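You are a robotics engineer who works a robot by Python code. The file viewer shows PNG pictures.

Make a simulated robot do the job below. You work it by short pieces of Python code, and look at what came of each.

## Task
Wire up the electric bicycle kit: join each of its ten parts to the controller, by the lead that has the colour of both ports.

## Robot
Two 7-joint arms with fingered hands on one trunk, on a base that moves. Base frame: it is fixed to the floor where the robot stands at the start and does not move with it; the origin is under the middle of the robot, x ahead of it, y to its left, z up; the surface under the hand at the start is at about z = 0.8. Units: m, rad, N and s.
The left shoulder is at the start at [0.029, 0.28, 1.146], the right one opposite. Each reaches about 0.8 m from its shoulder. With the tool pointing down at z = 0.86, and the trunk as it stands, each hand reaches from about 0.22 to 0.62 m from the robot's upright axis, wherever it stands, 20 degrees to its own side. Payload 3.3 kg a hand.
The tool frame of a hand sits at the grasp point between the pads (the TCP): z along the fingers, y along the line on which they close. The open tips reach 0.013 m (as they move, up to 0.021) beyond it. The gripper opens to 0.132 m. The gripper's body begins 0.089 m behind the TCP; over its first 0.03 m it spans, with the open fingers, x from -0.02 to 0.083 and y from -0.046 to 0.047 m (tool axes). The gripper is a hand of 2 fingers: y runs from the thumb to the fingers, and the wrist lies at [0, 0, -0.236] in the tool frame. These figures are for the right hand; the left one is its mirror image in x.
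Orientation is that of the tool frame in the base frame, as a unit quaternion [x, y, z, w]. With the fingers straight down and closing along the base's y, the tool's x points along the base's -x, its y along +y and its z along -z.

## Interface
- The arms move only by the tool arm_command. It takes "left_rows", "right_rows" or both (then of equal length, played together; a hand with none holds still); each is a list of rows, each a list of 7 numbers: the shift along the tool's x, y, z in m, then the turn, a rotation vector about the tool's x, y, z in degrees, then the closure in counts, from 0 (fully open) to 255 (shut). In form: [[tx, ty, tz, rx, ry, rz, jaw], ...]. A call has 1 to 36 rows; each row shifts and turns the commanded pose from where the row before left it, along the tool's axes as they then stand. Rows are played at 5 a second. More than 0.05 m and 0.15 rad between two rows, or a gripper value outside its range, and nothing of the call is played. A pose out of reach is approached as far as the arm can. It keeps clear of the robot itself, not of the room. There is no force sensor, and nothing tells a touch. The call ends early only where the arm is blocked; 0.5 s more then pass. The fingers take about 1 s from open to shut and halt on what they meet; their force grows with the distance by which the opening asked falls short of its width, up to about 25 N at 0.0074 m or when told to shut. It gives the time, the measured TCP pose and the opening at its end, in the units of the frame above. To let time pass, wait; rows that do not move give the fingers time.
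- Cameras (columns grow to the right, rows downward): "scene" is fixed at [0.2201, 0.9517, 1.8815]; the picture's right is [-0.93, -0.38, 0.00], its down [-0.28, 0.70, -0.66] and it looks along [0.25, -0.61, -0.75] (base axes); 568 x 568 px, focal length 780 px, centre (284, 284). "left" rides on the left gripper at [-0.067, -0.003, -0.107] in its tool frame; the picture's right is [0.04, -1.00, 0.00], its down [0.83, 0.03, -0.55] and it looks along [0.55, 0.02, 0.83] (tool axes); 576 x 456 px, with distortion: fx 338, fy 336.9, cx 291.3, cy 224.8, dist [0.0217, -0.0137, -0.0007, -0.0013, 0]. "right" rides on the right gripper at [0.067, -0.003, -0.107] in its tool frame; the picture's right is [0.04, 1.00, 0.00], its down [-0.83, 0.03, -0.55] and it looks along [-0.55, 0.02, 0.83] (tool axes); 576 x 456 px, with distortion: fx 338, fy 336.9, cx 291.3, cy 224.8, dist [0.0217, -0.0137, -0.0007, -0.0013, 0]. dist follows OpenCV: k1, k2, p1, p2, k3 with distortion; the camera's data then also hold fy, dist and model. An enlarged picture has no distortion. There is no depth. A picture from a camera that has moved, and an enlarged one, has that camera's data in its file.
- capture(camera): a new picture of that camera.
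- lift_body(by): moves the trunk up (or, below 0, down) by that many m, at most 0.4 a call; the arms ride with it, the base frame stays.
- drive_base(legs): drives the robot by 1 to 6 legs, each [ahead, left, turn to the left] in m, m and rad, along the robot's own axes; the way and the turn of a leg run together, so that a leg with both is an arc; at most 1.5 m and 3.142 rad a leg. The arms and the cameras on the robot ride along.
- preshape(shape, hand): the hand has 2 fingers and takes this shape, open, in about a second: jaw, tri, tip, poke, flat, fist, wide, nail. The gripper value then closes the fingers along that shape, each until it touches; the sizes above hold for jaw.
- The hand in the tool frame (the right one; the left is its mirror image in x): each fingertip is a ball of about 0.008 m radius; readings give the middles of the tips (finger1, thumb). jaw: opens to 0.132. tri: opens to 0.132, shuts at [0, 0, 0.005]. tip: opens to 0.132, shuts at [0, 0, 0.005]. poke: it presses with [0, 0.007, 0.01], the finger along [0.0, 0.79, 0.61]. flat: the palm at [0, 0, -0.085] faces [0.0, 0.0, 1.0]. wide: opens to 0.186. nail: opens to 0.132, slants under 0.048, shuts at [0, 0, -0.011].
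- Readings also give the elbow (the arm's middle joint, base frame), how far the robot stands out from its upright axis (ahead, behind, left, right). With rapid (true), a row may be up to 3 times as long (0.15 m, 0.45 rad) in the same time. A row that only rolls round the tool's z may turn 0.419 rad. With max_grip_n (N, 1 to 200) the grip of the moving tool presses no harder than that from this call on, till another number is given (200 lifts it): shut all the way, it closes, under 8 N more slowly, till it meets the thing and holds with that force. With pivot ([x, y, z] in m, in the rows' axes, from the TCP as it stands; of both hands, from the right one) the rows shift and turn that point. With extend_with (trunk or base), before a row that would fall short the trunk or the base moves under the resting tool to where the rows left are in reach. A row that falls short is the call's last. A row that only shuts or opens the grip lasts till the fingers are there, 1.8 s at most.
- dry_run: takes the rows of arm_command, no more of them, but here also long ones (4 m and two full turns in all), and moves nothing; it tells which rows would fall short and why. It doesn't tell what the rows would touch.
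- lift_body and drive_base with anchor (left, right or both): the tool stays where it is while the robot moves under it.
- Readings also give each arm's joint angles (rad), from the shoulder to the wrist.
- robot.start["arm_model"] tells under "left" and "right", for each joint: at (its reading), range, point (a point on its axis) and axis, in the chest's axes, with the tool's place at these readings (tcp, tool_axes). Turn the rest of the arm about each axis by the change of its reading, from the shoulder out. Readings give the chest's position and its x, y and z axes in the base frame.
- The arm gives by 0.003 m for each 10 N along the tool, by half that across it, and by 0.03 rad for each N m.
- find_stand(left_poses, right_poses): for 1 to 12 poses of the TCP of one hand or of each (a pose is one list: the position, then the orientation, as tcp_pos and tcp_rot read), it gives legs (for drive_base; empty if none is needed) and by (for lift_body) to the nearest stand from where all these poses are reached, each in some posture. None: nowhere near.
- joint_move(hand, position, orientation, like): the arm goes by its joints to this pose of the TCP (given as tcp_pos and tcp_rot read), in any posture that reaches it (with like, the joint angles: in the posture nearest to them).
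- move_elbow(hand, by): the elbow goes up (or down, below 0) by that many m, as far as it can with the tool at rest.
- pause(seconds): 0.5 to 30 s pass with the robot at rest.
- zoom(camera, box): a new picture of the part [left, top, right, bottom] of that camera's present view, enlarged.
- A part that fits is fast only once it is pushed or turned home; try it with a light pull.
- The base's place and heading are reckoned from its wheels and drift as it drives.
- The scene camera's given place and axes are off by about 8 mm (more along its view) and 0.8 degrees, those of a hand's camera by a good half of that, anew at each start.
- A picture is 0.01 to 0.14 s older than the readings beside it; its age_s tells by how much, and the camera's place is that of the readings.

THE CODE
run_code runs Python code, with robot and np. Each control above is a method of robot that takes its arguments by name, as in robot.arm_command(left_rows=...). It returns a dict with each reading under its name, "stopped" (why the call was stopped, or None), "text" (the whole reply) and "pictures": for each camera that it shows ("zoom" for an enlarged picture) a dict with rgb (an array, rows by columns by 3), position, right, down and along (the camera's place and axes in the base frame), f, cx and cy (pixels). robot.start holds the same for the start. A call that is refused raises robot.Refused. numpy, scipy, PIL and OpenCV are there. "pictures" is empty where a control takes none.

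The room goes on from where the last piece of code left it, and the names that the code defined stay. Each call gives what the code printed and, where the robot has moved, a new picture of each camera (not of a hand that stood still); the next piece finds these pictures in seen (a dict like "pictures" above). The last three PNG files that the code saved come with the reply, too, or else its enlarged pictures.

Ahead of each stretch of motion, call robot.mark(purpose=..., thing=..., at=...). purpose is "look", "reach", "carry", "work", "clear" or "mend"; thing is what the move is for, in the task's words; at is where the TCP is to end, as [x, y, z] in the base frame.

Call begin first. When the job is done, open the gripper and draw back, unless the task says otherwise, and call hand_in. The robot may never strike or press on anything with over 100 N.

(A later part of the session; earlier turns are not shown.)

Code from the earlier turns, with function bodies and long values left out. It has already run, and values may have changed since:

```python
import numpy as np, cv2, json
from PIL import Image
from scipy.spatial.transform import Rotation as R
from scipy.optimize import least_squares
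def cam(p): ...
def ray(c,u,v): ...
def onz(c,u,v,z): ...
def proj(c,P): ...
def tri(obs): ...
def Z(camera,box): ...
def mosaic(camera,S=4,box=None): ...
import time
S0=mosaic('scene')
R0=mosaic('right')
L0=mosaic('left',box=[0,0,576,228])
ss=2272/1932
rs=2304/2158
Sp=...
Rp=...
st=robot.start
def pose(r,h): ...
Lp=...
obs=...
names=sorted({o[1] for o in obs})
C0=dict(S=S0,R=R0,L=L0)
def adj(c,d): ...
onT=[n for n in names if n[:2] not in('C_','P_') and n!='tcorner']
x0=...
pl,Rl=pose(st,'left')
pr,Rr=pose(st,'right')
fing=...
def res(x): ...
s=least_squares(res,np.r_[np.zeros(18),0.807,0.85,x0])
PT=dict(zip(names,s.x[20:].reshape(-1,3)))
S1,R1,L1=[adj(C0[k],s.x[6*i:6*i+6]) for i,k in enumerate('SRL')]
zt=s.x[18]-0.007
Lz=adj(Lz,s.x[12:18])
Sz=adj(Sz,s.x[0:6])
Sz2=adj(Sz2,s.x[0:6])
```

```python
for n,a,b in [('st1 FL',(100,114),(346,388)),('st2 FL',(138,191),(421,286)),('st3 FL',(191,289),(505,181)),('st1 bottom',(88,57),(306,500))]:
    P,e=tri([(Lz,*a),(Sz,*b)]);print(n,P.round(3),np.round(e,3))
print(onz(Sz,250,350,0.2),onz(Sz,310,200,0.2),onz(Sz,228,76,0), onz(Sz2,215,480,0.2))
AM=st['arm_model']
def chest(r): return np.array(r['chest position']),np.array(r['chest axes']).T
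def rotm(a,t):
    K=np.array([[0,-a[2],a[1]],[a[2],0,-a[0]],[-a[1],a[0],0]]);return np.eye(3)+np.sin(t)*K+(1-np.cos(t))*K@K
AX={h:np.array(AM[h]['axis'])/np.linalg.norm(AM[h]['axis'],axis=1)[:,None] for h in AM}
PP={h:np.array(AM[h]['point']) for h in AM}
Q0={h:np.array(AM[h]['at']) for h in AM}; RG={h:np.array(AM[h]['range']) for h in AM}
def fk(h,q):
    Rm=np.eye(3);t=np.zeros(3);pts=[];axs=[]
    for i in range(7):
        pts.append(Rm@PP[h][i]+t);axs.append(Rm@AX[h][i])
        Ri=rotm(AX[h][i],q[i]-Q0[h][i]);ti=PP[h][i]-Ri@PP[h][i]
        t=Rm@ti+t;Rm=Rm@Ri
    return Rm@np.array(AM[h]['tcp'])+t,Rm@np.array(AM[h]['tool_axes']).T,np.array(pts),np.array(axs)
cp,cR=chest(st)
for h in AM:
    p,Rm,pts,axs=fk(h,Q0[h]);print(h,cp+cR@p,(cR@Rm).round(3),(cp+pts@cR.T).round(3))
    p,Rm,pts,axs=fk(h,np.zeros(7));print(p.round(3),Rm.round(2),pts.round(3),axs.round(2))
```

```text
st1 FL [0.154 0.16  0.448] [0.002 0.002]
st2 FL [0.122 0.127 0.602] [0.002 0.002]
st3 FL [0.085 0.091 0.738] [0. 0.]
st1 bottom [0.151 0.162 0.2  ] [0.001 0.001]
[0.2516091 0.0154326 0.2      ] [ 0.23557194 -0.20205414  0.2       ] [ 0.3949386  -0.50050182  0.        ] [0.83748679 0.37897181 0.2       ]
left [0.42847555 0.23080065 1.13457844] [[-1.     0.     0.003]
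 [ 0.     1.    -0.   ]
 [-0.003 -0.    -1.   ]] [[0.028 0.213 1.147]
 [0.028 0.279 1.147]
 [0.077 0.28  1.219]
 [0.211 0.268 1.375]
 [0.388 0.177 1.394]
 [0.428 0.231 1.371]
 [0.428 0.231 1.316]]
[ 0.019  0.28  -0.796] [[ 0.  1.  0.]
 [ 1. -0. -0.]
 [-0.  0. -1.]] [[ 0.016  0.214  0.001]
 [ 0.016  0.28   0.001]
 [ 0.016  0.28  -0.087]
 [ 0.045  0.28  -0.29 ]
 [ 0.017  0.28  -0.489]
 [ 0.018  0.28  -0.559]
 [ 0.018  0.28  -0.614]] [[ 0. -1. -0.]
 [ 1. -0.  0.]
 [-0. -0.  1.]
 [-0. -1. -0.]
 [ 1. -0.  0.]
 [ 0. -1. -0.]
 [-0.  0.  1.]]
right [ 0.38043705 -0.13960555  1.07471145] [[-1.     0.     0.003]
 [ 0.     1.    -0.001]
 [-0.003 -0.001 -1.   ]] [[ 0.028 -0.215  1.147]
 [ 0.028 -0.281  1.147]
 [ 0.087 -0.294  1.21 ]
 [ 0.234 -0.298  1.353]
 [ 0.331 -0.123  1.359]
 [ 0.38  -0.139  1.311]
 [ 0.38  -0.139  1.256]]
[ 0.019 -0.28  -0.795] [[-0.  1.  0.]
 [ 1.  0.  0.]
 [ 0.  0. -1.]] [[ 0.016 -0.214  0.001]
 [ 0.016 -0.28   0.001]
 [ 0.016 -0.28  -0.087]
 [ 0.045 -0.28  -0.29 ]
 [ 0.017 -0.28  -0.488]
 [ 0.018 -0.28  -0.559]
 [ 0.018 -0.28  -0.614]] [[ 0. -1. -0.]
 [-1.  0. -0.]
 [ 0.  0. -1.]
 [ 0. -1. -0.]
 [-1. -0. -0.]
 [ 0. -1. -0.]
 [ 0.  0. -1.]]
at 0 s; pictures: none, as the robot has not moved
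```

```python
ALPHA=np.radians(52)
ZU=np.array([0,0,1.])
def unit(v): v=np.array(v,float); return v/np.linalg.norm(v)
def toolR(h,a,u,al=None):
    al=ALPHA if al is None else al
    a=unit(a);u=np.array(u,float);u=unit(u-a*(u@a))
    z=np.cos(al)*a-np.sin(al)*u; c=-np.sin(al)*a-np.cos(al)*u
    x=c if h=='right' else -c
    return np.stack([x,np.cross(z,x),z],1)
def insR(h,yaw,al=None):
    # yaw: degrees by which the hand's body lies to its own outer side (0: straight behind the plug)
    y=np.radians(yaw); sg=1 if h=='left' else -1
    return toolR(h,-ZU,[-np.cos(y),sg*np.sin(y),0],al)
def chest_at(bx,by,th=0,dz=0):
    Rz=rotm(ZU,th); return np.array([bx,by,0])+Rz@np.array([0.0145,0,1.1445+dz]),Rz@cR
def ik(h,p,Rm,q,ch,it=60,null=True):
    pc=ch[1].T@(p-ch[0]);Rc=ch[1].T@Rm;q=np.array(q,float);lo,hi=RG[h].T
    for i in range(it):
        pp,RR,pts,axs=fk(h,q)
        e=np.r_[pc-pp,0.3*R.from_matrix(Rc@RR.T).as_rotvec()]
        J=np.r_[np.cross(axs,pp-pts).T,0.3*axs.T]
        Ji=J.T@np.linalg.inv(J@J.T+1e-4*np.eye(6))
        dq=Ji@e
        if null and i<it-8:
            g=0.02*(1/np.maximum(q-lo,0.05)**2-1/np.maximum(hi-q,0.05)**2)
            n=np.linalg.svd(J)[2][-1]; dq+=n*np.clip(n@g,-0.05,0.05)
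        m=np.abs(dq).max()
        if m>0.3: dq*=0.3/m
        q=np.clip(q+dq,lo,hi)
        if not null and np.linalg.norm(e)<1e-4: break
    return q,np.linalg.norm(e),min((q-lo).min(),(hi-q).min())
rng=np.random.default_rng(0)
def allik(h,p,Rm,ch,n=25):
    out=[]
    for i in range(n):
        q,e,m=ik(h,p,Rm,rng.uniform(*RG[h].T),ch,it=90)
        if e<2e-3 and not any(np.abs(q-o[0]).max()<0.35 for o in out): out.append((q,m,ch[0]+ch[1]@fk(h,q)[2][3]))
    return sorted(out,key=lambda o:-o[1])
for dz in (0,0.12,0.22):
  print('dz',dz)
  for nm,h,p,Rm,ch in [('pick near','left',[0.39,0.155,0.81],toolR('left',[0,1,0],ZU),chest_at(0.0,0,0,dz)),
                     ('pick near b.15','left',[0.39,0.155,0.81],toolR('left',[0,1,0],ZU),chest_at(0.15,0,0,dz)),
                     ('pick far','left',[0.6,0.2,0.81],toolR('left',[0,1,0],ZU),chest_at(0.2,0,0,dz)),
                     ('ins ctrl','left',[0.739,0.05,0.865],insR('left',20),chest_at(0.2,0,0,dz)),
                     ('ins part','left',[0.848,0.135,0.87],insR('left',30),chest_at(0.2,0,0,dz))]:
    print(' ',nm)
    for q,m,el in allik(h,np.array(p),Rm,ch,14)[:3]: print('     ',q.round(2),round(m,2),el.round(2))
```

```text
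dz 0
  pick near
  pick near b.15
  pick far
  ins ctrl
      [ 1.56  0.3  -1.82  1.74 -0.72 -0.85 -2.35] 0.65 [0.52 0.34 1.12]
      [ 0.52  0.06 -0.63  1.78 -0.14 -1.27  2.08] 0.46 [0.39 0.28 0.9 ]
  ins part
      [ 0.77 -0.01  0.    1.23 -0.77 -0.98  1.91] 0.39 [0.45 0.28 0.95]
dz 0.12
  pick near
      [ 0.76 -0.33 -1.31  0.59  1.02 -1.93 -0.03] 0.07 [0.21 0.16 1.07]
      [ 0.69 -0.17 -1.    0.95  0.02 -1.98  0.79] 0.03 [0.21 0.21 1.05]
  pick near b.15
  pick far
      [ 0.66 -0.05 -0.96  1.08  0.01 -1.99  0.74] 0.02 [0.41 0.24 1.04]
  ins ctrl
      [ 0.48  0.15 -0.87  1.48  0.09 -0.88  2.11] 0.55 [0.37 0.3  1.01]
      [ 1.38  0.19 -2.15  1.48 -0.18 -0.83 -2.59] 0.41 [0.51 0.31 1.18]
  ins part
      [ 0.79  0.19 -0.57  0.9  -0.49 -0.43  2.1 ] 0.59 [0.44 0.32 1.07]
      [ 1.41  0.26 -2.28  0.96  0.03 -0.12 -2.75] 0.26 [0.51 0.33 1.19]
dz 0.22
  pick near
  pick near b.15
      [ 0.35 -0.06 -1.23  1.13  0.02 -1.91  1.11] 0.09 [0.28 0.24 1.09]
  pick far
  ins ctrl
      [ 0.47  0.05 -0.93  1.03  0.17 -0.5   2.11] 0.45 [0.37 0.27 1.11]
      [ 1.12  0.05 -2.27  1.04  0.07 -0.66 -2.7 ] 0.29 [0.48 0.27 1.21]
  ins part
at 0 s; pictures: none, as the robot has not moved
```

```python
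LO,HI=RG['left'].T
J5=np.linspace(LO[4]+0.02,HI[4]-0.02,73)
def Rx(t):
    c,s_=np.cos(t),np.sin(t);o=np.zeros_like(t);return np.stack([np.stack([o+1,o,o],-1),np.stack([o,c,-s_],-1),np.stack([o,s_,c],-1)],-2)
def Ry(t):
    c,s_=np.cos(t),np.sin(t);o=np.zeros_like(t);return np.stack([np.stack([c,o,s_],-1),np.stack([o,o+1,o],-1),np.stack([-s_,o,c],-1)],-2)
def Rz(t):
    c,s_=np.cos(t),np.sin(t);o=np.zeros_like(t);return np.stack([np.stack([c,-s_,o],-1),np.stack([s_,c,o],-1),np.stack([o,o,o+1],-1)],-2)
UP=np.array([0.0295,0,-0.2905]);FO=np.array([-0.0275,0,-0.199]);SH=np.array([0.0155,0.28,0.001])
T0=np.array([[0,1,0],[1,0,0],[0,0,-1.]])
wrap=lambda a:(a+np.pi)%(2*np.pi)-np.pi
mv=lambda A,v:np.einsum('...ij,...j->...i',A,v)
def aik(h,p,Rm,ch):
    pc=ch[1].T@(np.array(p)-ch[0]);Rc=ch[1].T@Rm
    if h=='right':
        M=np.diag([1,-1,1.]);pc=M@pc;Rc=M@Rc@np.diag([-1,1,1.])
    G=Rc@T0.T
    W=pc-0.2365*Rc[:,2]-SH; d2=W@W
    j5=J5; w=FO+mv(Rx(j5),np.array([0,0,-0.07]))
    k=(d2-UP@UP-(w*w).sum(1))/2
    A=UP[0]*w[:,0]+UP[2]*w[:,2];B=-UP[0]*w[:,2]+UP[2]*w[:,0]
    r=np.hypot(A,B);ok=np.abs(k)<r
    if not ok.any(): return np.zeros((0,7)),np.zeros((0,3))
    j5,w,k,A,B,r=j5[ok],w[ok],k[ok],A[ok],B[ok],r[ok]
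    j4=np.arctan2(B,A)+np.arccos(k/r)
    R45=Ry(-j4)@Rx(j5); Wu=UP+mv(Ry(-j4),w)
    v=mv(np.swapaxes(R45,1,2),Wu); g=G.T@W
    Q=[];E=[]
    r=np.hypot(v[:,0],v[:,2]);ok=np.abs(g[2])<r
    for sg in(1,-1):
        j6=wrap(np.arctan2(-v[:,0],v[:,2])+sg*np.arccos(np.clip(g[2]/r,-1,1)))
        v2=mv(Ry(j6),v); j7=wrap(np.arctan2(v2[:,1],v2[:,0])-np.arctan2(g[1],g[0]))
        Rs=G@np.swapaxes(R45@Ry(-j6)@Rz(j7),1,2)
        for alt in (0,1):
            j2=np.arcsin(np.clip(-Rs[:,1,2],-1,1)); j1=-np.arctan2(Rs[:,0,2],Rs[:,2,2]); j3=np.arctan2(Rs[:,1,0],Rs[:,1,1])
            if alt: j2=np.pi-j2;j1=wrap(j1+np.pi);j3=wrap(j3+np.pi)
            q=np.stack([j1,j2,j3,j4,j5,j6,j7],1);m=ok&(q>LO).all(1)&(q<HI).all(1)
            Q.append(q[m]);E.append((SH+mv(Rs,UP))[m])
    Q=np.concatenate(Q);E=np.concatenate(E)
    if h=='right': E=E*[1,-1,1]
    return Q,E@ch[1].T+ch[0]
def marg(Q): return np.minimum(Q-LO,HI-Q).min(-1)
def best(h,p,Rm,ch):
    Q,E=aik(h,p,Rm,ch)
    if len(Q)==0: return -1,None,None
    m=marg(Q);i=m.argmax();return m[i],Q[i],E[i]
for h in AM:
    p,Rm,_,_=fk(h,Q0[h]);Q,E=aik(h,cp+cR@p,cR@Rm,(cp,cR));i=np.abs(Q-Q0[h]).max(1).argmin();print(Q[i].round(2),Q0[h].round(2),best(h,cp+cR@p,cR@Rm,(cp,cR)))
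t0=time.time()
ys=np.arange(-0.3,0.61,0.1);xs=[0.2,0.3,0.4,0.5,0.6]
for hd in (-135,-90,-45,0,45,90,135,180):
    a=[np.cos(np.radians(hd)),np.sin(np.radians(hd)),0];Rm=toolR('left',a,ZU,np.radians(54))
    print('heading',hd,'   (dz 0.05 | 0.15 | 0.25); cols y=',ys.round(1))
    for x in xs:
        print(x,' | '.join(' '.join(('%2d'%int(100*m) if m>0 else ' .') for m in [best('left',[x,y,0.81],Rm,chest_at(0,0,0,dz))[0] for y in ys]) for dz in (0.05,0.15,0.25)))
print(time.time()-t0)
```

```text
[ 2.6   0.02 -2.56  1.11 -1.45  1.24 -2.51] [ 2.59  0.02 -2.54  1.11 -1.45  1.23 -2.5 ] (np.float64(0.00929457244879961), array([ 2.59621352,  0.01511514, -2.55633543,  1.10730017, -1.44608   ,
        1.24330534, -2.51407905]), array([0.21008332, 0.26702012, 1.37492266]))
[ 2.45  0.15 -1.94  1.5  -1.45  0.83  1.24] [ 2.43  0.15 -1.92  1.49 -1.46  0.82  1.24] (np.float64(0.3645870442793786), array([ 2.60247296,  0.10685643, -2.19489341,  1.58813907, -1.08456   ,
        0.96735586,  1.40572468]), array([ 0.20289577, -0.28825608,  1.38073763]))
heading -135    (dz 0.05 | 0.15 | 0.25); cols y= [-0.3 -0.2 -0.1  0.   0.1  0.2  0.3  0.4  0.5  0.6]
0.2  .  . 31 62 50 46 42 29 23  . |  .  . 23 58 62 59 54 46 30  . |  .  .  . 40 66 66 62 52  .  .
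0.3  .  . 16 52 58 50 38 24  .  . |  .  .  . 38 58 54 46 23  .  . |  .  .  .  . 30 36 40  .  .  .
0.4  .  .  . 20 41 34  2  .  .  . |  .  .  .  . 23 30  .  .  .  . |  .  .  .  .  .  .  .  .  .  .
0.5  .  .  .  .  .  .  .  .  .  . |  .  .  .  .  .  .  .  .  .  . |  .  .  .  .  .  .  .  .  .  .
0.6  .  .  .  .  .  .  .  .  .  . |  .  .  .  .  .  .  .  .  .  . |  .  .  .  .  .  .  .  .  .  .
heading -90    (dz 0.05 | 0.15 | 0.25); cols y= [-0.3 -0.2 -0.1  0.   0.1  0.2  0.3  0.4  0.5  0.6]
0.2  . 15 48 29 13 15 33 62 74 30 |  . 18 54 62 50 52 66 90 76  . |  .  0 45 77 93 94 102 98 38  .
0.3  . 15 50 59 47 49 63 58 39  . |  .  7 47 79 78 79 82 75 51  . |  .  . 28 64 91 94 90 63  .  .
0.4  .  . 40 73 74 71 66 54 12  . |  .  . 25 62 82 78 74 52  .  . |  .  .  . 28 61 60  .  .  .  .
0.5  .  .  . 44 70 65 48  .  .  . |  .  .  .  . 35 34  .  .  .  . |  .  .  .  .  .  .  .  .  .  .
0.6  .  .  .  .  .  .  .  .  .  . |  .  .  .  .  .  .  .  .  .  . |  .  .  .  .  .  .  .  .  .  .
heading -45    (dz 0.05 | 0.15 | 0.25); cols y= [-0.3 -0.2 -0.1  0.   0.1  0.2  0.3  0.4  0.5  0.6]
0.2  .  8 40 20  .  .  3 30 65 79 |  .  8 42 55 36 33 43 62 84 97 |  .  . 36 69 80 76 84 106 102  .
0.3  .  8 38 39 18 13 25 49 81 98 |  .  7 44 67 52 50 59 79 113 74 |  .  . 32 65 94 92 101 123 80  .
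0.4  .  2 36 68 51 47 56 77 86 64 |  .  . 36 70 82 78 86 107 100  . |  .  . 12 54 83 106 116 89  .  .
0.5  .  . 27 62 82 86 86 85 75  . |  .  . 10 53 82 98 98 88  .  . |  .  .  .  . 55 70 51  .  .  .
0.6  .  .  . 30 65 82 80 41  .  . |  .  .  .  . 21 43  .  .  .  . |  .  .  .  .  .  .  .  .  .  .
heading 0    (dz 0.05 | 0.15 | 0.25); cols y= [-0.3 -0.2 -0.1  0.   0.1  0.2  0.3  0.4  0.5  0.6]
0.2  .  .  1  . 12  .  .  0 29 66 |  .  .  4 21 34 34 30 40 62 72 |  .  .  . 26 46 69 75 83 90 94
0.3  .  . 10 11 16  7  2 14 41 73 |  .  .  8 41 45 46 40 50 70 105 |  .  .  . 32 64 79 85 93 115 91
0.4  .  .  9 33 37 37 33 43 65 97 |  .  .  2 42 71 67 62 74 95 117 |  .  .  . 24 61 90 106 115 106 43
0.5  .  .  . 33 57 64 70 79 94 94 |  .  .  . 28 62 92 99 108 114 64 |  .  .  .  . 40 71 73 87 38  .
0.6  .  .  . 12 49 70 78 85 85  . |  .  .  .  . 32 65 87 75  .  . |  .  .  .  .  .  .  .  .  .  .
heading 45    (dz 0.05 | 0.15 | 0.25); cols y= [-0.3 -0.2 -0.1  0.   0.1  0.2  0.3  0.4  0.5  0.6]
0.2  .  .  .  .  .  .  .  .  4 33 |  .  .  .  0  .  6 22 33 43 63 |  .  .  .  . 29 30 42 62 81 106
0.3  .  .  .  .  .  1  2 13 25 50 |  .  .  .  8  8 13 29 50 56 78 |  .  .  .  . 33 51 63 86 100 112
0.4  .  .  .  6  . 16 14 33 52 70 |  .  .  .  . 30 30 43 68 87 108 |  .  .  .  . 14 55 81 96 116 88
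0.5  .  .  .  . 25 22 30 44 66 84 |  .  .  .  . 15 52 70 83 101 91 |  .  .  .  .  .  . 57 71 49  .
0.6  .  .  .  .  . 36 62 78 86 47 |  .  .  .  .  .  . 30 47  .  . |  .  .  .  .  .  .  .  .  .  .
heading 90    (dz 0.05 | 0.15 | 0.25); cols y= [-0.3 -0.2 -0.1  0.   0.1  0.2  0.3  0.4  0.5  0.6]
0.2  .  .  .  .  .  2 14  2  5 28 |  .  .  .  .  .  2  7  8 33 61 |  .  .  .  . 14 17 23 39 67 94
0.3  .  .  .  .  .  7 13  .  7 22 |  .  .  .  .  .  .  0 11 31 57 |  .  .  .  .  . 34 40 52 72 95
0.4  .  .  .  .  .  2  6 12 14 29 |  .  .  .  .  . 22 13 23 46 71 |  .  .  .  .  .  . 41 66 65  .
0.5  .  .  .  .  . 18 30 26 43 61 |  .  .  .  .  .  .  . 50 35  . |  .  .  .  .  .  .  .  .  .  .
0.6  .  .  .  .  .  .  .  .  .  . |  .  .  .  .  .  .  .  .  .  . |  .  .  .  .  .  .  .  .  .  .
heading 135    (dz 0.05 | 0.15 | 0.25); cols y= [-0.3 -0.2 -0.1  0.   0.1  0.2  0.3  0.4  0.5  0.6]
0.2  .  .  .  .  2 27 22 14 16 39 |  .  .  .  .  . 21 20 18 18 41 |  .  .  .  .  6 22 19 22 42 70
0.3  .  .  .  .  . 14 14  8 20 43 |  .  .  .  .  3  .  9  7 27 56 |  .  .  .  .  .  . 42 48 54  .
0.4  .  .  .  .  .  . 15 24 39 32 |  .  .  .  .  .  . 27 31  .  . |  .  .  .  .  .  .  .  .  .  .
0.5  .  .  .  .  .  .  .  .  .  . |  .  .  .  .  .  .  .  .  .  . |  .  .  .  .  .  .  .  .  .  .
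0.6  .  .  .  .  .  .  .  .  .  . |  .  .  .  .  .  .  .  .  .  . |  .  .  .  .  .  .  .  .  .  .
heading 180    (dz 0.05 | 0.15 | 0.25); cols y= [-0.3 -0.2 -0.1  0.   0.1  0.2  0.3  0.4  0.5  0.6]
0.2  .  .  . 14 43 38 29 23 45 41 |  .  .  .  . 36 37 33 28 38 27 |  .  .  .  . 18 34 34 32 43  .
0.3  .  .  .  . 22 26 18 26 15 13 |  .  .  .  . 13 11 17  0 23  . |  .  .  .  .  .  .  .  .  .  .
0.4  .  .  .  .  .  .  .  .  .  . |  .  .  .  .  .  .  .  .  .  . |  .  .  .  .  .  .  .  .  .  .
0.5  .  .  .  .  .  .  .  .  .  . |  .  .  .  .  .  .  .  .  .  . |  .  .  .  .  .  .  .  .  .  .
0.6  .  .  .  .  .  .  .  .  .  . |  .  .  .  .  .  .  .  .  .  . |  .  .  .  .  .  .  .  .  .  .
1.3150463104248047
at 0 s; pictures: none, as the robot has not moved
```

```python
a=Z('scene',[270,195,365,290]); b=Z('scene',[370,80,465,175])
r=robot.dry_run(left_rows=[[0,0,0.1,0,0,0,0],[0,0,0,0,0,90,0]])
print(r.keys()); print(r['text'])
import shutil; print(shutil.which('gcc'))
```

```text
dict_keys(['stopped', 'text', 'left hand would fall short', 'left fingertips at the last pose, as now bent (base frame)', 'pictures'])
left hand would fall short: row 2 (row 2: joint 3, 7 at its end (1 is at the shoulder); short by 0.001 m and 0.419 rad; another posture of the arm reaches the last pose; with extend_with the robot looks for a place from which the rows are in reach)
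left fingertips at the last pose, as now bent (base frame): [[0.506, 0.232, 1.027], [0.357, 0.232, 1.027]]
None
at 0 s; pictures: scene, 082_zoom.png, 083_zoom.png
```

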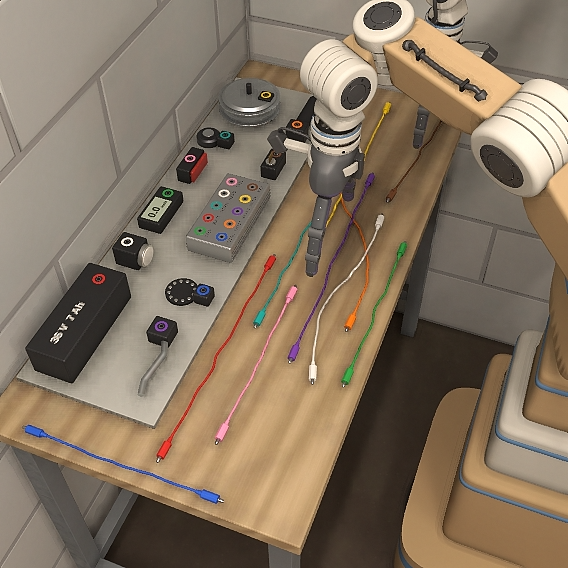

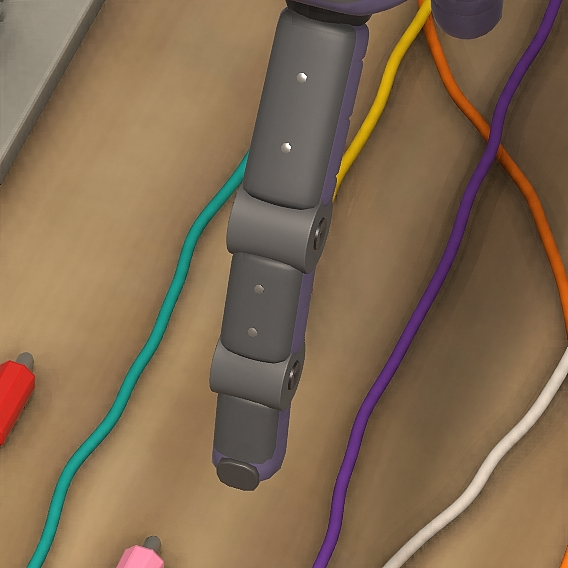

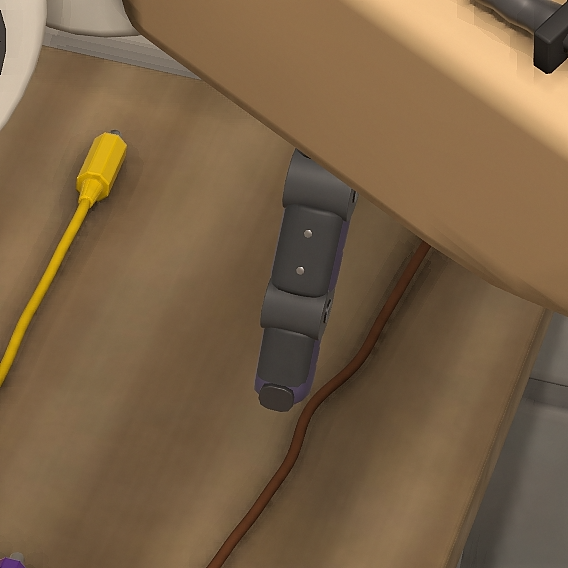

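```python
for al in (57,62):
  print('alpha',al)
  Rm=toolR('left',[0,1,0],ZU,np.radians(al))
  for y in (0.155,0.2,0.235):
    for x in (0.2,0.27,0.34,0.41):
        o=[]
        for dz in (0.1,0.17,0.22,0.27,0.32):
            m,q,e=best('left',[x,y,0.81],Rm,chest_at(0,0,0,dz))
            o.append('%.2f e(%.2f %.2f)'%(m,e[0],e[1]) if m>0 else '        .        ')
        print(y,x,' | '.join(o))
def P7(p,Rm): return [float(v) for v in np.r_[p,R.from_matrix(Rm).as_quat()]]
al=np.radians(58)
for A,B in [('greenL','greenR'),('whiteL','whiteR'),('tealL','tealR'),('purpleL','purpleR'),('redL','redR')]:
    r=robot.find_stand(left_poses=[P7(PT[A],toolR('left',[0,1,0],ZU,al))],right_poses=[P7(PT[B],toolR('right',[0,-1,0],ZU,al))]);print(A,r['text'])
```

```text
alpha 57
0.155 0.2         .         |         .         | 0.07 e(0.10 0.27) | 0.31 e(0.12 0.23) | 0.22 e(0.11 0.20)
0.155 0.27         .         |         .         | 0.20 e(0.17 0.20) | 0.27 e(0.14 0.22) |         .        
0.155 0.34         .         | 0.14 e(0.21 0.19) | 0.24 e(0.18 0.21) |         .         |         .        
0.155 0.41 0.10 e(0.25 0.18) | 0.16 e(0.22 0.19) |         .         |         .         |         .        
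0.2 0.2 0.06 e(0.29 0.16) | 0.06 e(0.27 0.17) | 0.08 e(0.09 0.31) | 0.31 e(0.12 0.26) | 0.41 e(0.11 0.25)
0.2 0.27 0.10 e(0.30 0.18) | 0.06 e(0.28 0.17) | 0.15 e(0.13 0.28) | 0.40 e(0.15 0.25) | 0.24 e(0.15 0.21)
0.2 0.34         .         | 0.08 e(0.16 0.27) | 0.33 e(0.19 0.24) | 0.26 e(0.18 0.21) |         .        
0.2 0.41 0.02 e(0.28 0.16) | 0.29 e(0.22 0.23) | 0.15 e(0.23 0.18) |         .         |         .        
0.235 0.2 0.12 e(0.30 0.18) | 0.10 e(0.28 0.19) | 0.10 e(0.26 0.20) | 0.30 e(0.11 0.29) | 0.52 e(0.11 0.29)
0.235 0.27 0.15 e(0.31 0.20) | 0.08 e(0.29 0.20) | 0.16 e(0.12 0.31) | 0.46 e(0.16 0.27) | 0.39 e(0.14 0.25)
0.235 0.34         .         | 0.08 e(0.16 0.30) | 0.35 e(0.20 0.26) | 0.39 e(0.18 0.25) |         .        
0.235 0.41 0.10 e(0.30 0.19) | 0.35 e(0.24 0.24) | 0.33 e(0.22 0.24) |         .         |         .        
alpha 62
0.155 0.2 0.03 e(0.29 0.15) | 0.04 e(0.27 0.16) | 0.11 e(0.09 0.28) | 0.36 e(0.12 0.24) | 0.34 e(0.11 0.23)
0.155 0.27 0.08 e(0.30 0.17) | 0.03 e(0.28 0.16) | 0.19 e(0.12 0.26) | 0.35 e(0.13 0.24) | 0.16 e(0.15 0.18)
0.155 0.34         .         | 0.11 e(0.16 0.25) | 0.31 e(0.17 0.23) | 0.17 e(0.19 0.19) |         .        
0.155 0.41 0.02 e(0.21 0.23) | 0.23 e(0.21 0.21) |         .         |         .         |         .        
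0.2 0.2 0.13 e(0.30 0.18) | 0.14 e(0.28 0.19) | 0.14 e(0.26 0.19) | 0.34 e(0.11 0.28) | 0.49 e(0.10 0.28)
0.2 0.27 0.18 e(0.31 0.20) | 0.10 e(0.29 0.19) | 0.19 e(0.11 0.30) | 0.45 e(0.15 0.27) | 0.37 e(0.14 0.24)
0.2 0.34 0.02 e(0.30 0.18) | 0.10 e(0.15 0.28) | 0.37 e(0.19 0.25) | 0.36 e(0.18 0.24) |         .        
0.2 0.41 0.14 e(0.30 0.19) | 0.32 e(0.23 0.24) | 0.29 e(0.22 0.23) |         .         |         .        
0.235 0.2 0.18 e(0.31 0.20) | 0.14 e(0.29 0.22) | 0.15 e(0.07 0.35) | 0.34 e(0.09 0.31) | 0.58 e(0.11 0.31)
0.235 0.27 0.19 e(0.32 0.22) | 0.10 e(0.30 0.22) | 0.20 e(0.10 0.33) | 0.47 e(0.15 0.30) | 0.49 e(0.14 0.28)
0.235 0.34 0.00 e(0.31 0.21) | 0.11 e(0.14 0.31) | 0.34 e(0.18 0.28) | 0.46 e(0.17 0.27) |         .        
0.235 0.41 0.14 e(0.31 0.22) | 0.34 e(0.23 0.26) | 0.40 e(0.21 0.26) |         .         |         .        
greenL legs: [[0.075, -0.15, 0.0], [0.0, 0.0, 0.524]]
by: -0.3
whiteL legs: [[0.225, 0.0, 0.0]]
by: 0.2
tealL legs: [[0.225, 0.0, 0.0], [0.0, 0.0, -0.262]]
by: 0.1
purpleL legs: [[0.225, 0.0, 0.0]]
by: 0.2
redL legs: None
by: None
at 0 s; pictures: scene
```

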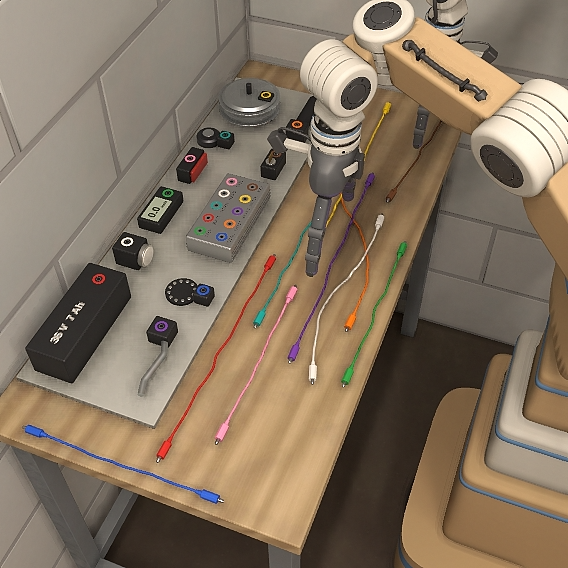

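```python
def reach(h,p,Rm,bx,by,th,dz):
    Rb=rotm(ZU,th).T; pp=Rb@(np.array(p)-[bx,by,dz])
    r=robot.find_stand(**{h+'_poses':[P7(pp,Rb@Rm)]})
    return r.get('legs')==[] and abs(r.get('by') or 0)<1e-6
t0=time.time()
for al in (56,62):
  Rm=toolR('left',[0,1,0],ZU,np.radians(al))
  for y in (0.155,0.2,0.235):
    print(al,y,' | '.join(''.join('Y' if reach('left',[x,y,0.81],Rm,0,0,0,dz) else '.' for dz in (0.17,0.22,0.27,0.31)) for x in (0.2,0.27,0.34)))
print(time.time()-t0)
```

```text
56 0.155 .... | .... | ....
56 0.2 .Y.. | .... | ....
56 0.235 .Y.. | Y... | ....
62 0.155 .Y.. | Y... | ....
62 0.2 YY.. | Y... | ....
62 0.235 YY.. | YY.. | ....
30.867566108703613
at 0 s; pictures: scene
```

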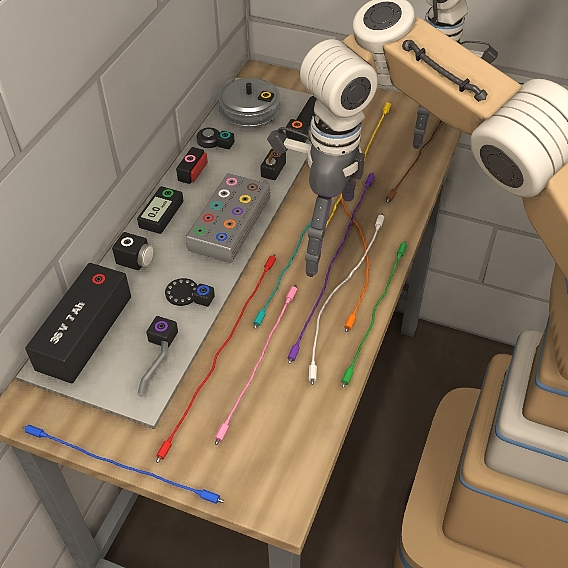

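```python
from scipy.ndimage import map_coordinates, gaussian_filter1d
from scipy.spatial import ConvexHull
def samp(img,uv):
    return np.stack([map_coordinates(img[...,k],[uv[...,1]-0.5,uv[...,0]-0.5],order=1,mode='constant',cval=np.nan) for k in range(3)],-1)
def projN(c,P):
    P=np.asarray(P);return np.atleast_2d(proj(c,P.reshape(-1,3))).reshape(P.shape[:-1]+(2,))
RI,RO=0.0065,0.011
def ring_edges(c,P,col=None,win=0.0018,n=90):
    img=c['rgb'].astype(np.float32)
    th=np.linspace(0,2*np.pi,n,endpoint=False);D=np.stack([np.cos(th),np.sin(th),0*th],1)
    mid=samp(img,projN(c,P+D*(RI+RO)/2))
    if col is None:
        okm=~np.isnan(mid[:,0]); col=np.median(mid[okm],0)
    good=np.linalg.norm(mid-col,axis=1)<0.22*np.linalg.norm(col)+6
    out=[]
    for k,(r0,sg) in enumerate(((RI,1),(RO,-1))):
        rr=r0+np.linspace(-win,win,73)
        pr=samp(img,projN(c,P+D[:,None,:]*rr[None,:,None]))
        d=gaussian_filter1d(np.linalg.norm(pr-col,axis=2),1.5,axis=1,mode='nearest'); g=-sg*np.gradient(d,axis=1)
        for i in np.where(good)[0]:
            if np.isnan(g[i]).any(): continue
            j=g[i].argmax()
            if j<3 or j>69 or g[i,j]<0.6: continue
            a,b=j,j
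            while a>0 and g[i,a-1]>0.5*g[i,j]: a-=1
            while b<72 and g[i,b+1]>0.5*g[i,j]: b+=1
            w=g[i,a:b+1]-0.5*g[i,j]; out.append((k,*(P+D[i]*(w@rr[a:b+1]/w.sum()))))
    return np.array(out),col
def fit_ring(c,P,free_r=False,col=None,fixz=False):
    P=np.array(P,float)
    for win in (0.0022,0.002,0.0012,0.0009):
        E,cl=ring_edges(c,P,col,win)
        if len(E)<20: return None
        k=E[:,0].astype(int);V=E[:,1:]-c['p']
        def f(x):
            z=P[2] if (free_r or fixz or win>0.0021) else x[2]
            X=c['p']+V*((z-c['p'][2])/V[:,2])[:,None]
            r=np.array([x[3],x[4]]) if free_r else np.array([RI+x[3],RO-x[3]])
            return np.r_[(np.linalg.norm(X[:,:2]-x[:2],axis=1)-r[k])*1e3,(x[2]-P[2])*1e-1,0 if free_r else x[3]*3e3,0 if free_r else x[4]]
        o=least_squares(f,np.r_[P,(RI,RO) if free_r else (0,0)],loss='cauchy',f_scale=0.08,x_scale=1e-3)
        P=o.x[:3].copy()
    rr=o.fun[:-3];inl=np.abs(rr)<0.2
    return dict(P=P,r=o.x[3:],n=int(inl.sum()),rms=float(rr[inl].std()),uv=proj(c,P),E=E[inl,1:])
ports=[n for n in PT if n[:2] in('C_','P_')]
for n in ports:
    o=fit_ring(S1,PT[n],free_r=True); s_=(o['r']*1e3).round(2),o['n'],round(o['rms'],2)
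    o=fit_ring(R1,PT[n],free_r=True) if n in Rp else None
    print(n,s_,o and ((o['r']*1e3).round(2),o['n'],round(o['rms'],2)))
```

```text
C_blue (array([ 6.72, 10.88]), 141, 0.09) (array([ 6.7 , 10.93]), 123, 0.07)
C_brown (array([ 6.7 , 10.98]), 148, 0.09) (array([ 6.68, 10.94]), 169, 0.08)
C_green (array([ 6.76, 10.83]), 147, 0.1) (array([ 6.64, 10.97]), 143, 0.1)
C_orange (array([ 6.78, 10.82]), 163, 0.07) (array([ 6.9 , 10.73]), 171, 0.07)
C_pink (array([ 6.79, 10.87]), 154, 0.1) (array([ 6.87, 10.76]), 163, 0.08)
C_purple (array([ 6.89, 10.72]), 116, 0.1) (array([ 6.72, 10.92]), 117, 0.06)
C_red (array([ 6.75, 10.83]), 147, 0.07) (array([ 6.72, 10.89]), 138, 0.08)
C_teal (array([ 6.84, 10.76]), 147, 0.07) (array([ 6.94, 10.68]), 158, 0.07)
C_white (array([ 6.78, 10.91]), 158, 0.09) (array([ 6.87, 10.8 ]), 166, 0.08)
C_yellow (array([ 6.68, 10.96]), 144, 0.09) (array([ 6.81, 10.81]), 170, 0.07)
P_blue (array([ 6.77, 10.99]), 164, 0.08) None
P_brown (array([ 6.66, 10.98]), 94, 0.09) (array([ 6.77, 10.93]), 157, 0.09)
P_green (array([ 6.66, 10.99]), 153, 0.08) (array([ 6.74, 10.93]), 151, 0.09)
P_orange (array([ 6.63, 11.04]), 149, 0.1) (array([ 6.78, 10.97]), 179, 0.09)
P_pink (array([ 6.72, 10.96]), 160, 0.09) (array([ 6.76, 10.89]), 155, 0.09)
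P_purple (array([ 6.81, 10.93]), 171, 0.08) None
P_red (array([ 6.71, 10.93]), 159, 0.08) None
P_teal (array([ 6.65, 11.01]), 153, 0.09) (array([ 6.73, 10.93]), 166, 0.09)
P_white (array([ 6.71, 10.92]), 171, 0.08) (array([ 6.71, 10.94]), 162, 0.09)
P_yellow (array([ 6.62, 11.04]), 151, 0.09) (array([ 6.65, 10.93]), 98, 0.1)
at 0 s; pictures: none, as the robot has not moved
```

```python
RI,RO=0.00665,0.0110
PL=dict(L=0.026,R=0.007,pin=0.0095,pr=0.00275,cone=0.010,c0=0.0037,c1=0.0026)
def plug_verts(P,F,L=None,Rr=None):
    # F columns: a (to the pin), u (normal of a flat), w
    L=L or PL['L'];Rr=Rr or PL['R']
    th=np.pi/8+np.arange(8)*np.pi/4;ring=Rr*(np.outer(np.cos(th),F[:,1])+np.outer(np.sin(th),F[:,2]))
    return np.r_[P+F[:,0]*L/2+ring,P-F[:,0]*L/2+ring]
def circ(P,F,r,n=24):
    th=np.linspace(0,2*np.pi,n,endpoint=False);return P+r*(np.outer(np.cos(th),F[:,1])+np.outer(np.sin(th),F[:,2]))
def hull2(uv): return uv[ConvexHull(uv).vertices]
def extras(c,P,F,grow=0.0006):
    a=F[:,0];L=PL['L']
    pin=hull2(projN(c,np.r_[circ(P+a*L/2,F,PL['pr']+grow),circ(P+a*(L/2+PL['pin']-0.001),F,PL['pr']+grow)]))
    cone=hull2(projN(c,np.r_[circ(P-a*L/2,F,PL['c0']+grow),circ(P-a*(L/2+PL['cone']),F,PL['c1']+grow),circ(P-a*(L/2+PL['cone']+0.01),F,PL['c1']+grow)]))
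    return pin,cone
def inpoly(poly,uv): return cv2.pointPolygonTest(poly.astype(np.float32),(float(uv[0]),float(uv[1])),False)>=0
def chroma(x): x=np.asarray(x,float)+4; return x/np.linalg.norm(x,axis=-1,keepdims=True)
def plug_edges(c,P,F,win,L=None,Rr=None):
    img=c['rgb'].astype(np.float32);V=plug_verts(P,F,L,Rr);uv=projN(c,V);hv=ConvexHull(uv).vertices
    sc=c['f']/((P-c['p'])@c['M'][2]);cen=uv.mean(0)
    inner=samp(img,np.r_[cen+(uv-cen)*0.5,cen+(uv-cen)*0.25]);inner=inner[~np.isnan(inner[:,0])]
    if len(inner)<8: return []
    ch=np.median(chroma(inner),0);br=np.median(np.linalg.norm(inner,axis=1))
    pin,cone=extras(c,P,F);toward=(c['p']-P)@F[:,0]>PL['L']/2
    out=[];ts=np.linspace(-win,win,61)*sc
    for i,j in zip(hv,np.roll(hv,-1)):
        d=uv[j]-uv[i];ln=np.linalg.norm(d)
        if ln<0.001*sc: continue
        nrm=np.array([d[1],-d[0]])/ln
        if nrm@(uv[i]-cen)<0:nrm=-nrm
        for t in np.linspace(0.15,0.85,max(2,int(ln/sc/0.0006))):
            m=uv[i]+t*d
            if inpoly(cone,m+nrm*0.0004*sc) or inpoly(cone,m) or (toward and inpoly(pin,m)): continue
            pr=samp(img,m+ts[:,None]*nrm)
            if np.isnan(pr).any(): continue
            pr=gaussian_filter1d(pr,1.0,axis=0,mode='nearest')
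            dc=np.linalg.norm(chroma(pr)-ch,axis=1)
            g=np.linalg.norm(np.gradient(pr,axis=0),axis=1)
            k=max(3,int(0.0005/(2*win/60)))
            ii=np.arange(61);din=dc[np.clip(ii-k,0,60)];dout=dc[np.clip(ii+k,0,60)]
            score=g*np.clip((dout-din)/0.06,0,1)*(din<0.16)
            jj=score.argmax()
            if jj<2 or jj>58 or score[jj]<0.4: continue
            a,b=jj,jj
            while a>0 and 0.5*g[jj]<g[a-1]<1.5*g[jj]: a-=1
            while b<60 and 0.5*g[jj]<g[b+1]<1.5*g[jj]: b+=1
            w=g[a:b+1]-0.5*g[jj];out.append((i,j,*(m+nrm*(w@ts[a:b+1]/w.sum())),np.sign(nrm@np.array([d[1],-d[0]])),sc))
    return np.array(out)
def edge_res(c,V,E):
    uv=projN(c,V);a=uv[E[:,0].astype(int)];b=uv[E[:,1].astype(int)];d=b-a;n=np.stack([d[:,1],-d[:,0]],1)/np.linalg.norm(d,axis=1)[:,None]*E[:,4:5]
    return ((E[:,2:4]-a)*n).sum(1)/E[:,5]*1e3
def frame(a,u):
    a=unit(a);u=np.array(u,float);u=unit(u-a*(u@a));return np.stack([a,u,np.cross(a,u)],1)
def fit_plug(cs,P,F,sp=(1,1,1),sr=(1,1,1),wins=(0.003,0.002,0.0012,0.0008),size=False,PR=None):
    # sp: prior sigmas of the shift (axes PR or base), sr: of the turn about a,u,w
    P0=np.array(P,float);F0=F.copy();x=np.zeros(8);PR=np.eye(3) if PR is None else PR
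    def st_(x): return P0+PR@x[:3],F0@R.from_rotvec(x[3:6]).as_matrix(),PL['L']+x[6],PL['R']+x[7]
    sig=np.r_[sp,sr,(1,1) if size else (1e-6,1e-6)]
    for win in wins:
        P,F,L,Rr=st_(x);Es=[plug_edges(c,P,F,win,L,Rr) for c in cs]
        if sum(len(E) for E in Es)<10: return None
        def f(x):
            V=plug_verts(*st_(x));return np.concatenate([edge_res(c,V,E) for c,E in zip(cs,Es) if len(E)])
        fs=max(0.08,win*1e3/6)
        def g(x):
            r=f(x);return np.r_[np.sign(r)*fs*np.sqrt(np.log1p((r/fs)**2)),0.25*x/sig]
        x=least_squares(g,x,x_scale=[1e-3]*3+[0.05]*3+[1e-3]*2).x
    r=f(x);P,F,L,Rr=st_(x)
    return dict(P=P,F=F,L=L,R=Rr,n=int((np.abs(r)<0.2).sum()),N=len(r),rms=float(r[np.abs(r)<0.3].std()),x=x,Es=Es)
def draw_plug(img,c,P,F,col=(0,255,255),k=1):
    uv=projN(c,plug_verts(P,F))*k
    cv2.polylines(img,[np.round((hull2(uv)-.5)*16).astype(np.int32)],True,col,1,cv2.LINE_AA,4)
    for ex in extras(c,P,F,0)[:1]: cv2.polylines(img,[np.round((ex*k-.5)*16).astype(np.int32)],True,col,1,cv2.LINE_AA,4)
    uv=projN(c,circ(P-F[:,0]*(PL['L']/2+PL['cone']),F,PL['c1']))*k;cv2.polylines(img,[np.round((uv-.5)*16).astype(np.int32)],True,col,1,cv2.LINE_AA,4)
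def hd(d): return np.array([np.cos(np.radians(d)),np.sin(np.radians(d)),0])
def heading(F): return float(np.degrees(np.arctan2(F[1,0],F[0,0])))
HD=dict(greenL=90,greenR=-90,whiteL=113,whiteR=-92,purpleL=92,purpleR=-90,orangeL=90,orangeR=-78,tealL=90,tealR=-90,yellowL=90,yellowR=-90,brownL=84,pinkL=90,pinkR=-90,redL=90,redR=-90,blueN=180,blueF=0)
tiles=[]
for n in ['greenR','whiteR','purpleR','orangeL','brownL','yellowL','tealR','redR']:
    P=PT[n].copy();P[2]=0.8065
    o=fit_plug([R1],P,frame(hd(HD[n]),ZU),sp=(1,1,1e-6),sr=(1e-5,1,1e-5),size=True)
    print(n,o['P'].round(4),round(heading(o['F']),1),round(o['L']*1e3,2),round(o['R']*1e3,2),o['n'],o['N'],round(o['rms'],3))
    u,v=proj(R1,o['P']);c=dict(R1);x0_,y0_=int(u)-100,int(v)-50
    im=cv2.resize(R1['rgb'][y0_:y0_+100,x0_:x0_+200],None,fx=2,fy=2,interpolation=cv2.INTER_CUBIC);c['cx']-=x0_;c['cy']-=y0_
    draw_plug(im,c,o['P'],o['F'],k=2);tiles.append(im)
Image.fromarray(np.vstack([np.hstack(tiles[i:i+2]) for i in range(0,8,2)])).save('t.png')
```

```text
greenR [ 0.3836 -0.0744  0.8065] -91.2 26.08 6.5 98 105 0.081
whiteR [ 0.4442 -0.1311  0.8065] -86.1 26.11 6.73 112 112 0.029
purpleR [ 0.4977 -0.2408  0.8065] -89.6 25.97 6.75 110 117 0.077
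orangeL [0.4206 0.1258 0.8065] 88.5 26.67 6.68 113 126 0.059
brownL [ 0.4436 -0.2113  0.8065] 82.4 25.72 6.89 64 104 0.115
yellowL [ 0.5353 -0.0223  0.8065] 92.0 26.05 6.78 116 116 0.04
tealR [ 0.5711 -0.228   0.8065] -90.0 25.74 6.6 109 112 0.063
redR [0.6034 0.0455 0.8065] -91.3 26.11 6.57 103 105 0.075
at 0 s; pictures: t.png
```

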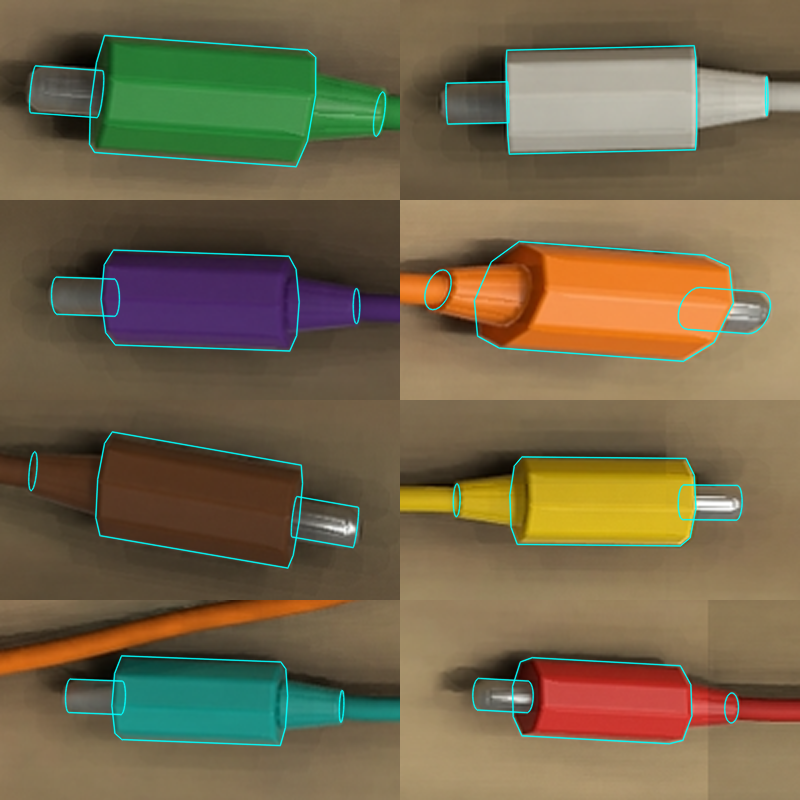

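```python
from scipy.interpolate import CubicSpline, PchipInterpolator
from scipy.spatial.transform import RotationSpline, Slerp
PL['R']=0.00675
def rdist(A,B): return np.linalg.norm(R.from_matrix(A.T@B).as_rotvec())
def path(wps,v=0.04,w=0.125,n=None,ease=True):
    # wps: [(p,R)] from the present pose on; gives dense smooth poses, one a row
    P=np.array([a[0] for a in wps]);Rs=R.from_matrix([a[1] for a in wps])
    d=[max(np.linalg.norm(P[i+1]-P[i])/v,rdist(wps[i][1],wps[i+1][1])/w,0.05) for i in range(len(wps)-1)]
    s_=np.r_[0,np.cumsum(d)]
    if len(wps)>2:
        fp=PchipInterpolator(s_,P); q=Rs.as_quat()
        for i in range(1,len(q)):
            if q[i]@q[i-1]<0:q[i]*=-1
        fq=PchipInterpolator(s_,q);fr=lambda t:R.from_quat(fq(t))
    else:
        fp=lambda t:P[0]+np.outer(t/s_[-1],P[1]-P[0]);fr=Slerp(s_,Rs)
    t=np.linspace(0,s_[-1],400);pp=fp(t);rr=fr(t)
    ds=np.maximum(np.linalg.norm(np.diff(pp,axis=0),axis=1)/v,(rr[:-1].inv()*rr[1:]).magnitude()/w)+1e-9
    S=np.r_[0,np.cumsum(ds)]
    ramp=1.2 if ease else 0
    n=n or max(1,int(np.ceil(S[-1]+ramp-1e-6)))
    k=np.arange(n)+0.5;wt=np.minimum(1,np.minimum(k,n-k)/1.25) if ease else np.ones(n)
    tt=np.clip(np.interp(np.cumsum(wt)/wt.sum()*S[-1],S,t),0,s_[-1])
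    return list(zip(fp(tt),fr(tt).as_matrix()))
def torows(p0,R0_,poses,jaw):
    jaw=np.broadcast_to(jaw,(len(poses),));rows=[]
    for (p,Rm),j in zip(poses,jaw):
        rows.append([float(x) for x in np.r_[R0_.T@(p-p0),np.degrees(R.from_matrix(R0_.T@Rm).as_rotvec())]]+[int(round(j))]);p0,R0_=p,Rm
    return rows
def pickR(h,hdg,al): return toolR(h,hd(hdg),ZU,np.radians(al))
def iR(h,yaw,al): return insR(h,yaw,np.radians(al))
def show(h,p,Rm,b,dzs):
    o=[]
    for dz in dzs:
        m,q,e=best(h,p,Rm,chest_at(*b,dz));o.append('%.2f'%m if m>0 else ' .  ')
    return ' '.join(o)
dzs=np.arange(0.05,0.33,0.03);print(' '*20,dzs.round(2))
for b in [(0.16,0.08,0),(0.18,0.08,0)]:
  for nm,h,p,Rm in [('A','left',PT['greenL'],pickR('left',90,60)),('A up','left',PT['greenL']+[0,-0.03,0.06],pickR('left',90,60)),('B','right',PT['greenR'],pickR('right',-90,60)),
     ('carryL','left',[0.42,0.22,0.92],iR('left',70,60)),('carryR','right',[0.5,-0.05,0.93],iR('right',50,60)),
     ('C','left',PT['C_green']+[0,0,.013],iR('left',25,60)),('P','right',PT['P_green']+[0,0,.013],iR('right',25,60))]:
    print('%-20s'%nm,show(h,p,Rm,b,dzs))
ch=chest_at(0.17,0.08,0,0.26)
print(best('left',PT['greenL'],pickR('left',90,60),ch),best('left',PT['greenL']+[0,-0.03,0.09],pickR('left',90,60),ch),best('right',[0.42,-0.2,0.92],pickR('right',-90,60),ch))
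```

```text
[0.05 0.08 0.11 0.14 0.17 0.2  0.23 0.26 0.29 0.32]
A                    0.04 0.03 0.03 0.02 0.03 0.06 0.18 0.34 0.34 0.22
A up                  .    .    .    .    .    .    .   0.07 0.20 0.30
B                    0.03 0.02 0.02 0.02 0.02 0.05 0.17 0.33 0.34 0.23
carryL               0.01 0.09 0.20 0.31 0.43 0.55 0.67 0.80 0.94 1.09
carryR               0.01 0.09 0.20 0.30 0.42 0.53 0.65 0.77 0.90 1.03
C                    0.49 0.50 0.34 0.32 0.33 0.18  .    .    .    .  
P                    0.56 0.54 0.37  .    .    .    .    .    .    .  
A                    0.02 0.02 0.02 0.02 0.02 0.04 0.16 0.32 0.37 0.27
A up                  .    .    .    .    .    .    .   0.05 0.17 0.30
B                    0.02 0.01 0.01 0.01 0.02 0.04 0.15 0.31 0.37 0.27
carryL                .   0.04 0.15 0.27 0.39 0.51 0.63 0.76 0.90 1.05
carryR                .   0.04 0.14 0.25 0.37 0.49 0.61 0.73 0.86 1.00
C                    0.54 0.47 0.27 0.35 0.37 0.32  .    .    .    .  
P                    0.60 0.60 0.54 0.40  .    .    .    .    .    .  
(np.float64(0.3293238629189208), array([ 0.33805628, -0.06854468, -1.00738285,  0.98486719, -0.92388444,
       -1.67780614,  1.8876819 ]), array([0.29836657, 0.31519498, 1.13350848])) (-1, None, None) (np.float64(0.14050666666666678), array([ 1.40104928e+00,  8.16737689e-04, -2.39131639e+00,  1.77110951e+00,
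       -1.32557333e+00, -2.38825999e-01, -2.83604985e+00]), array([ 0.47928604, -0.1801299 ,  1.32185875]))
at 0 s; pictures: none, as the robot has not moved
```

```python
def dr(h,p,Rm,b,dz):
    Rb=rotm(ZU,b[2]).T; pp=Rb@(np.array(p)-[b[0],b[1],dz])+[0.0028,-0.0008,0]
    p0,R0_=pose(st,h)
    r=robot.dry_run(**{h+'_rows':torows(p0,R0_,[(pp,Rb@Rm)],0)})
    t=r.get(h+' hand would fall short','')
    return t[t.find('rad;')+4:][:90]
for b,dz in [((0.17,0.08,0),0.28),((0.12,0.08,0),0.26),((0.06,0.08,0),0.22),((0.1,0.0,0),0.27),((0.18,0.0,0),0.3)]:
    print(b,dz,show('left',PT['greenL'],pickR('left',90,60),b,[dz]),dr('left',PT['greenL'],pickR('left',90,60),b,dz))
    print('      up',show('left',PT['greenL']+[0,-0.01,0.05],pickR('left',90,70),b,[dz]),dr('left',PT['greenL']+[0,-0.01,0.05],pickR('left',90,70),b,dz))
```

```text
(0.17, 0.08, 0) 0.28 0.38  another posture of the arm reaches the last pose; with extend_with the robot looks for a 
      up 0.25  another posture of the arm reaches the last pose; with extend_with the robot looks for a 
(0.12, 0.08, 0) 0.26 0.34  another posture of the arm reaches the last pose; with extend_with the robot looks for a 
      up 0.22 
(0.06, 0.08, 0) 0.22 0.30  the last pose is in reach with the trunk moved by -0.05 m; with extend_with the robot loo
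      up 0.15  another posture of the arm reaches the last pose; with extend_with the robot looks for a 
(0.1, 0.0, 0) 0.27 0.50  another posture of the arm reaches the last pose; with extend_with the robot looks for a 
      up 0.30  another posture of the arm reaches the last pose; with extend_with the robot looks for a 
(0.18, 0.0, 0) 0.3 0.54  another posture of the arm reaches the last pose; with extend_with the robot looks for a 
      up 0.37
at 0 s; pictures: scene
```

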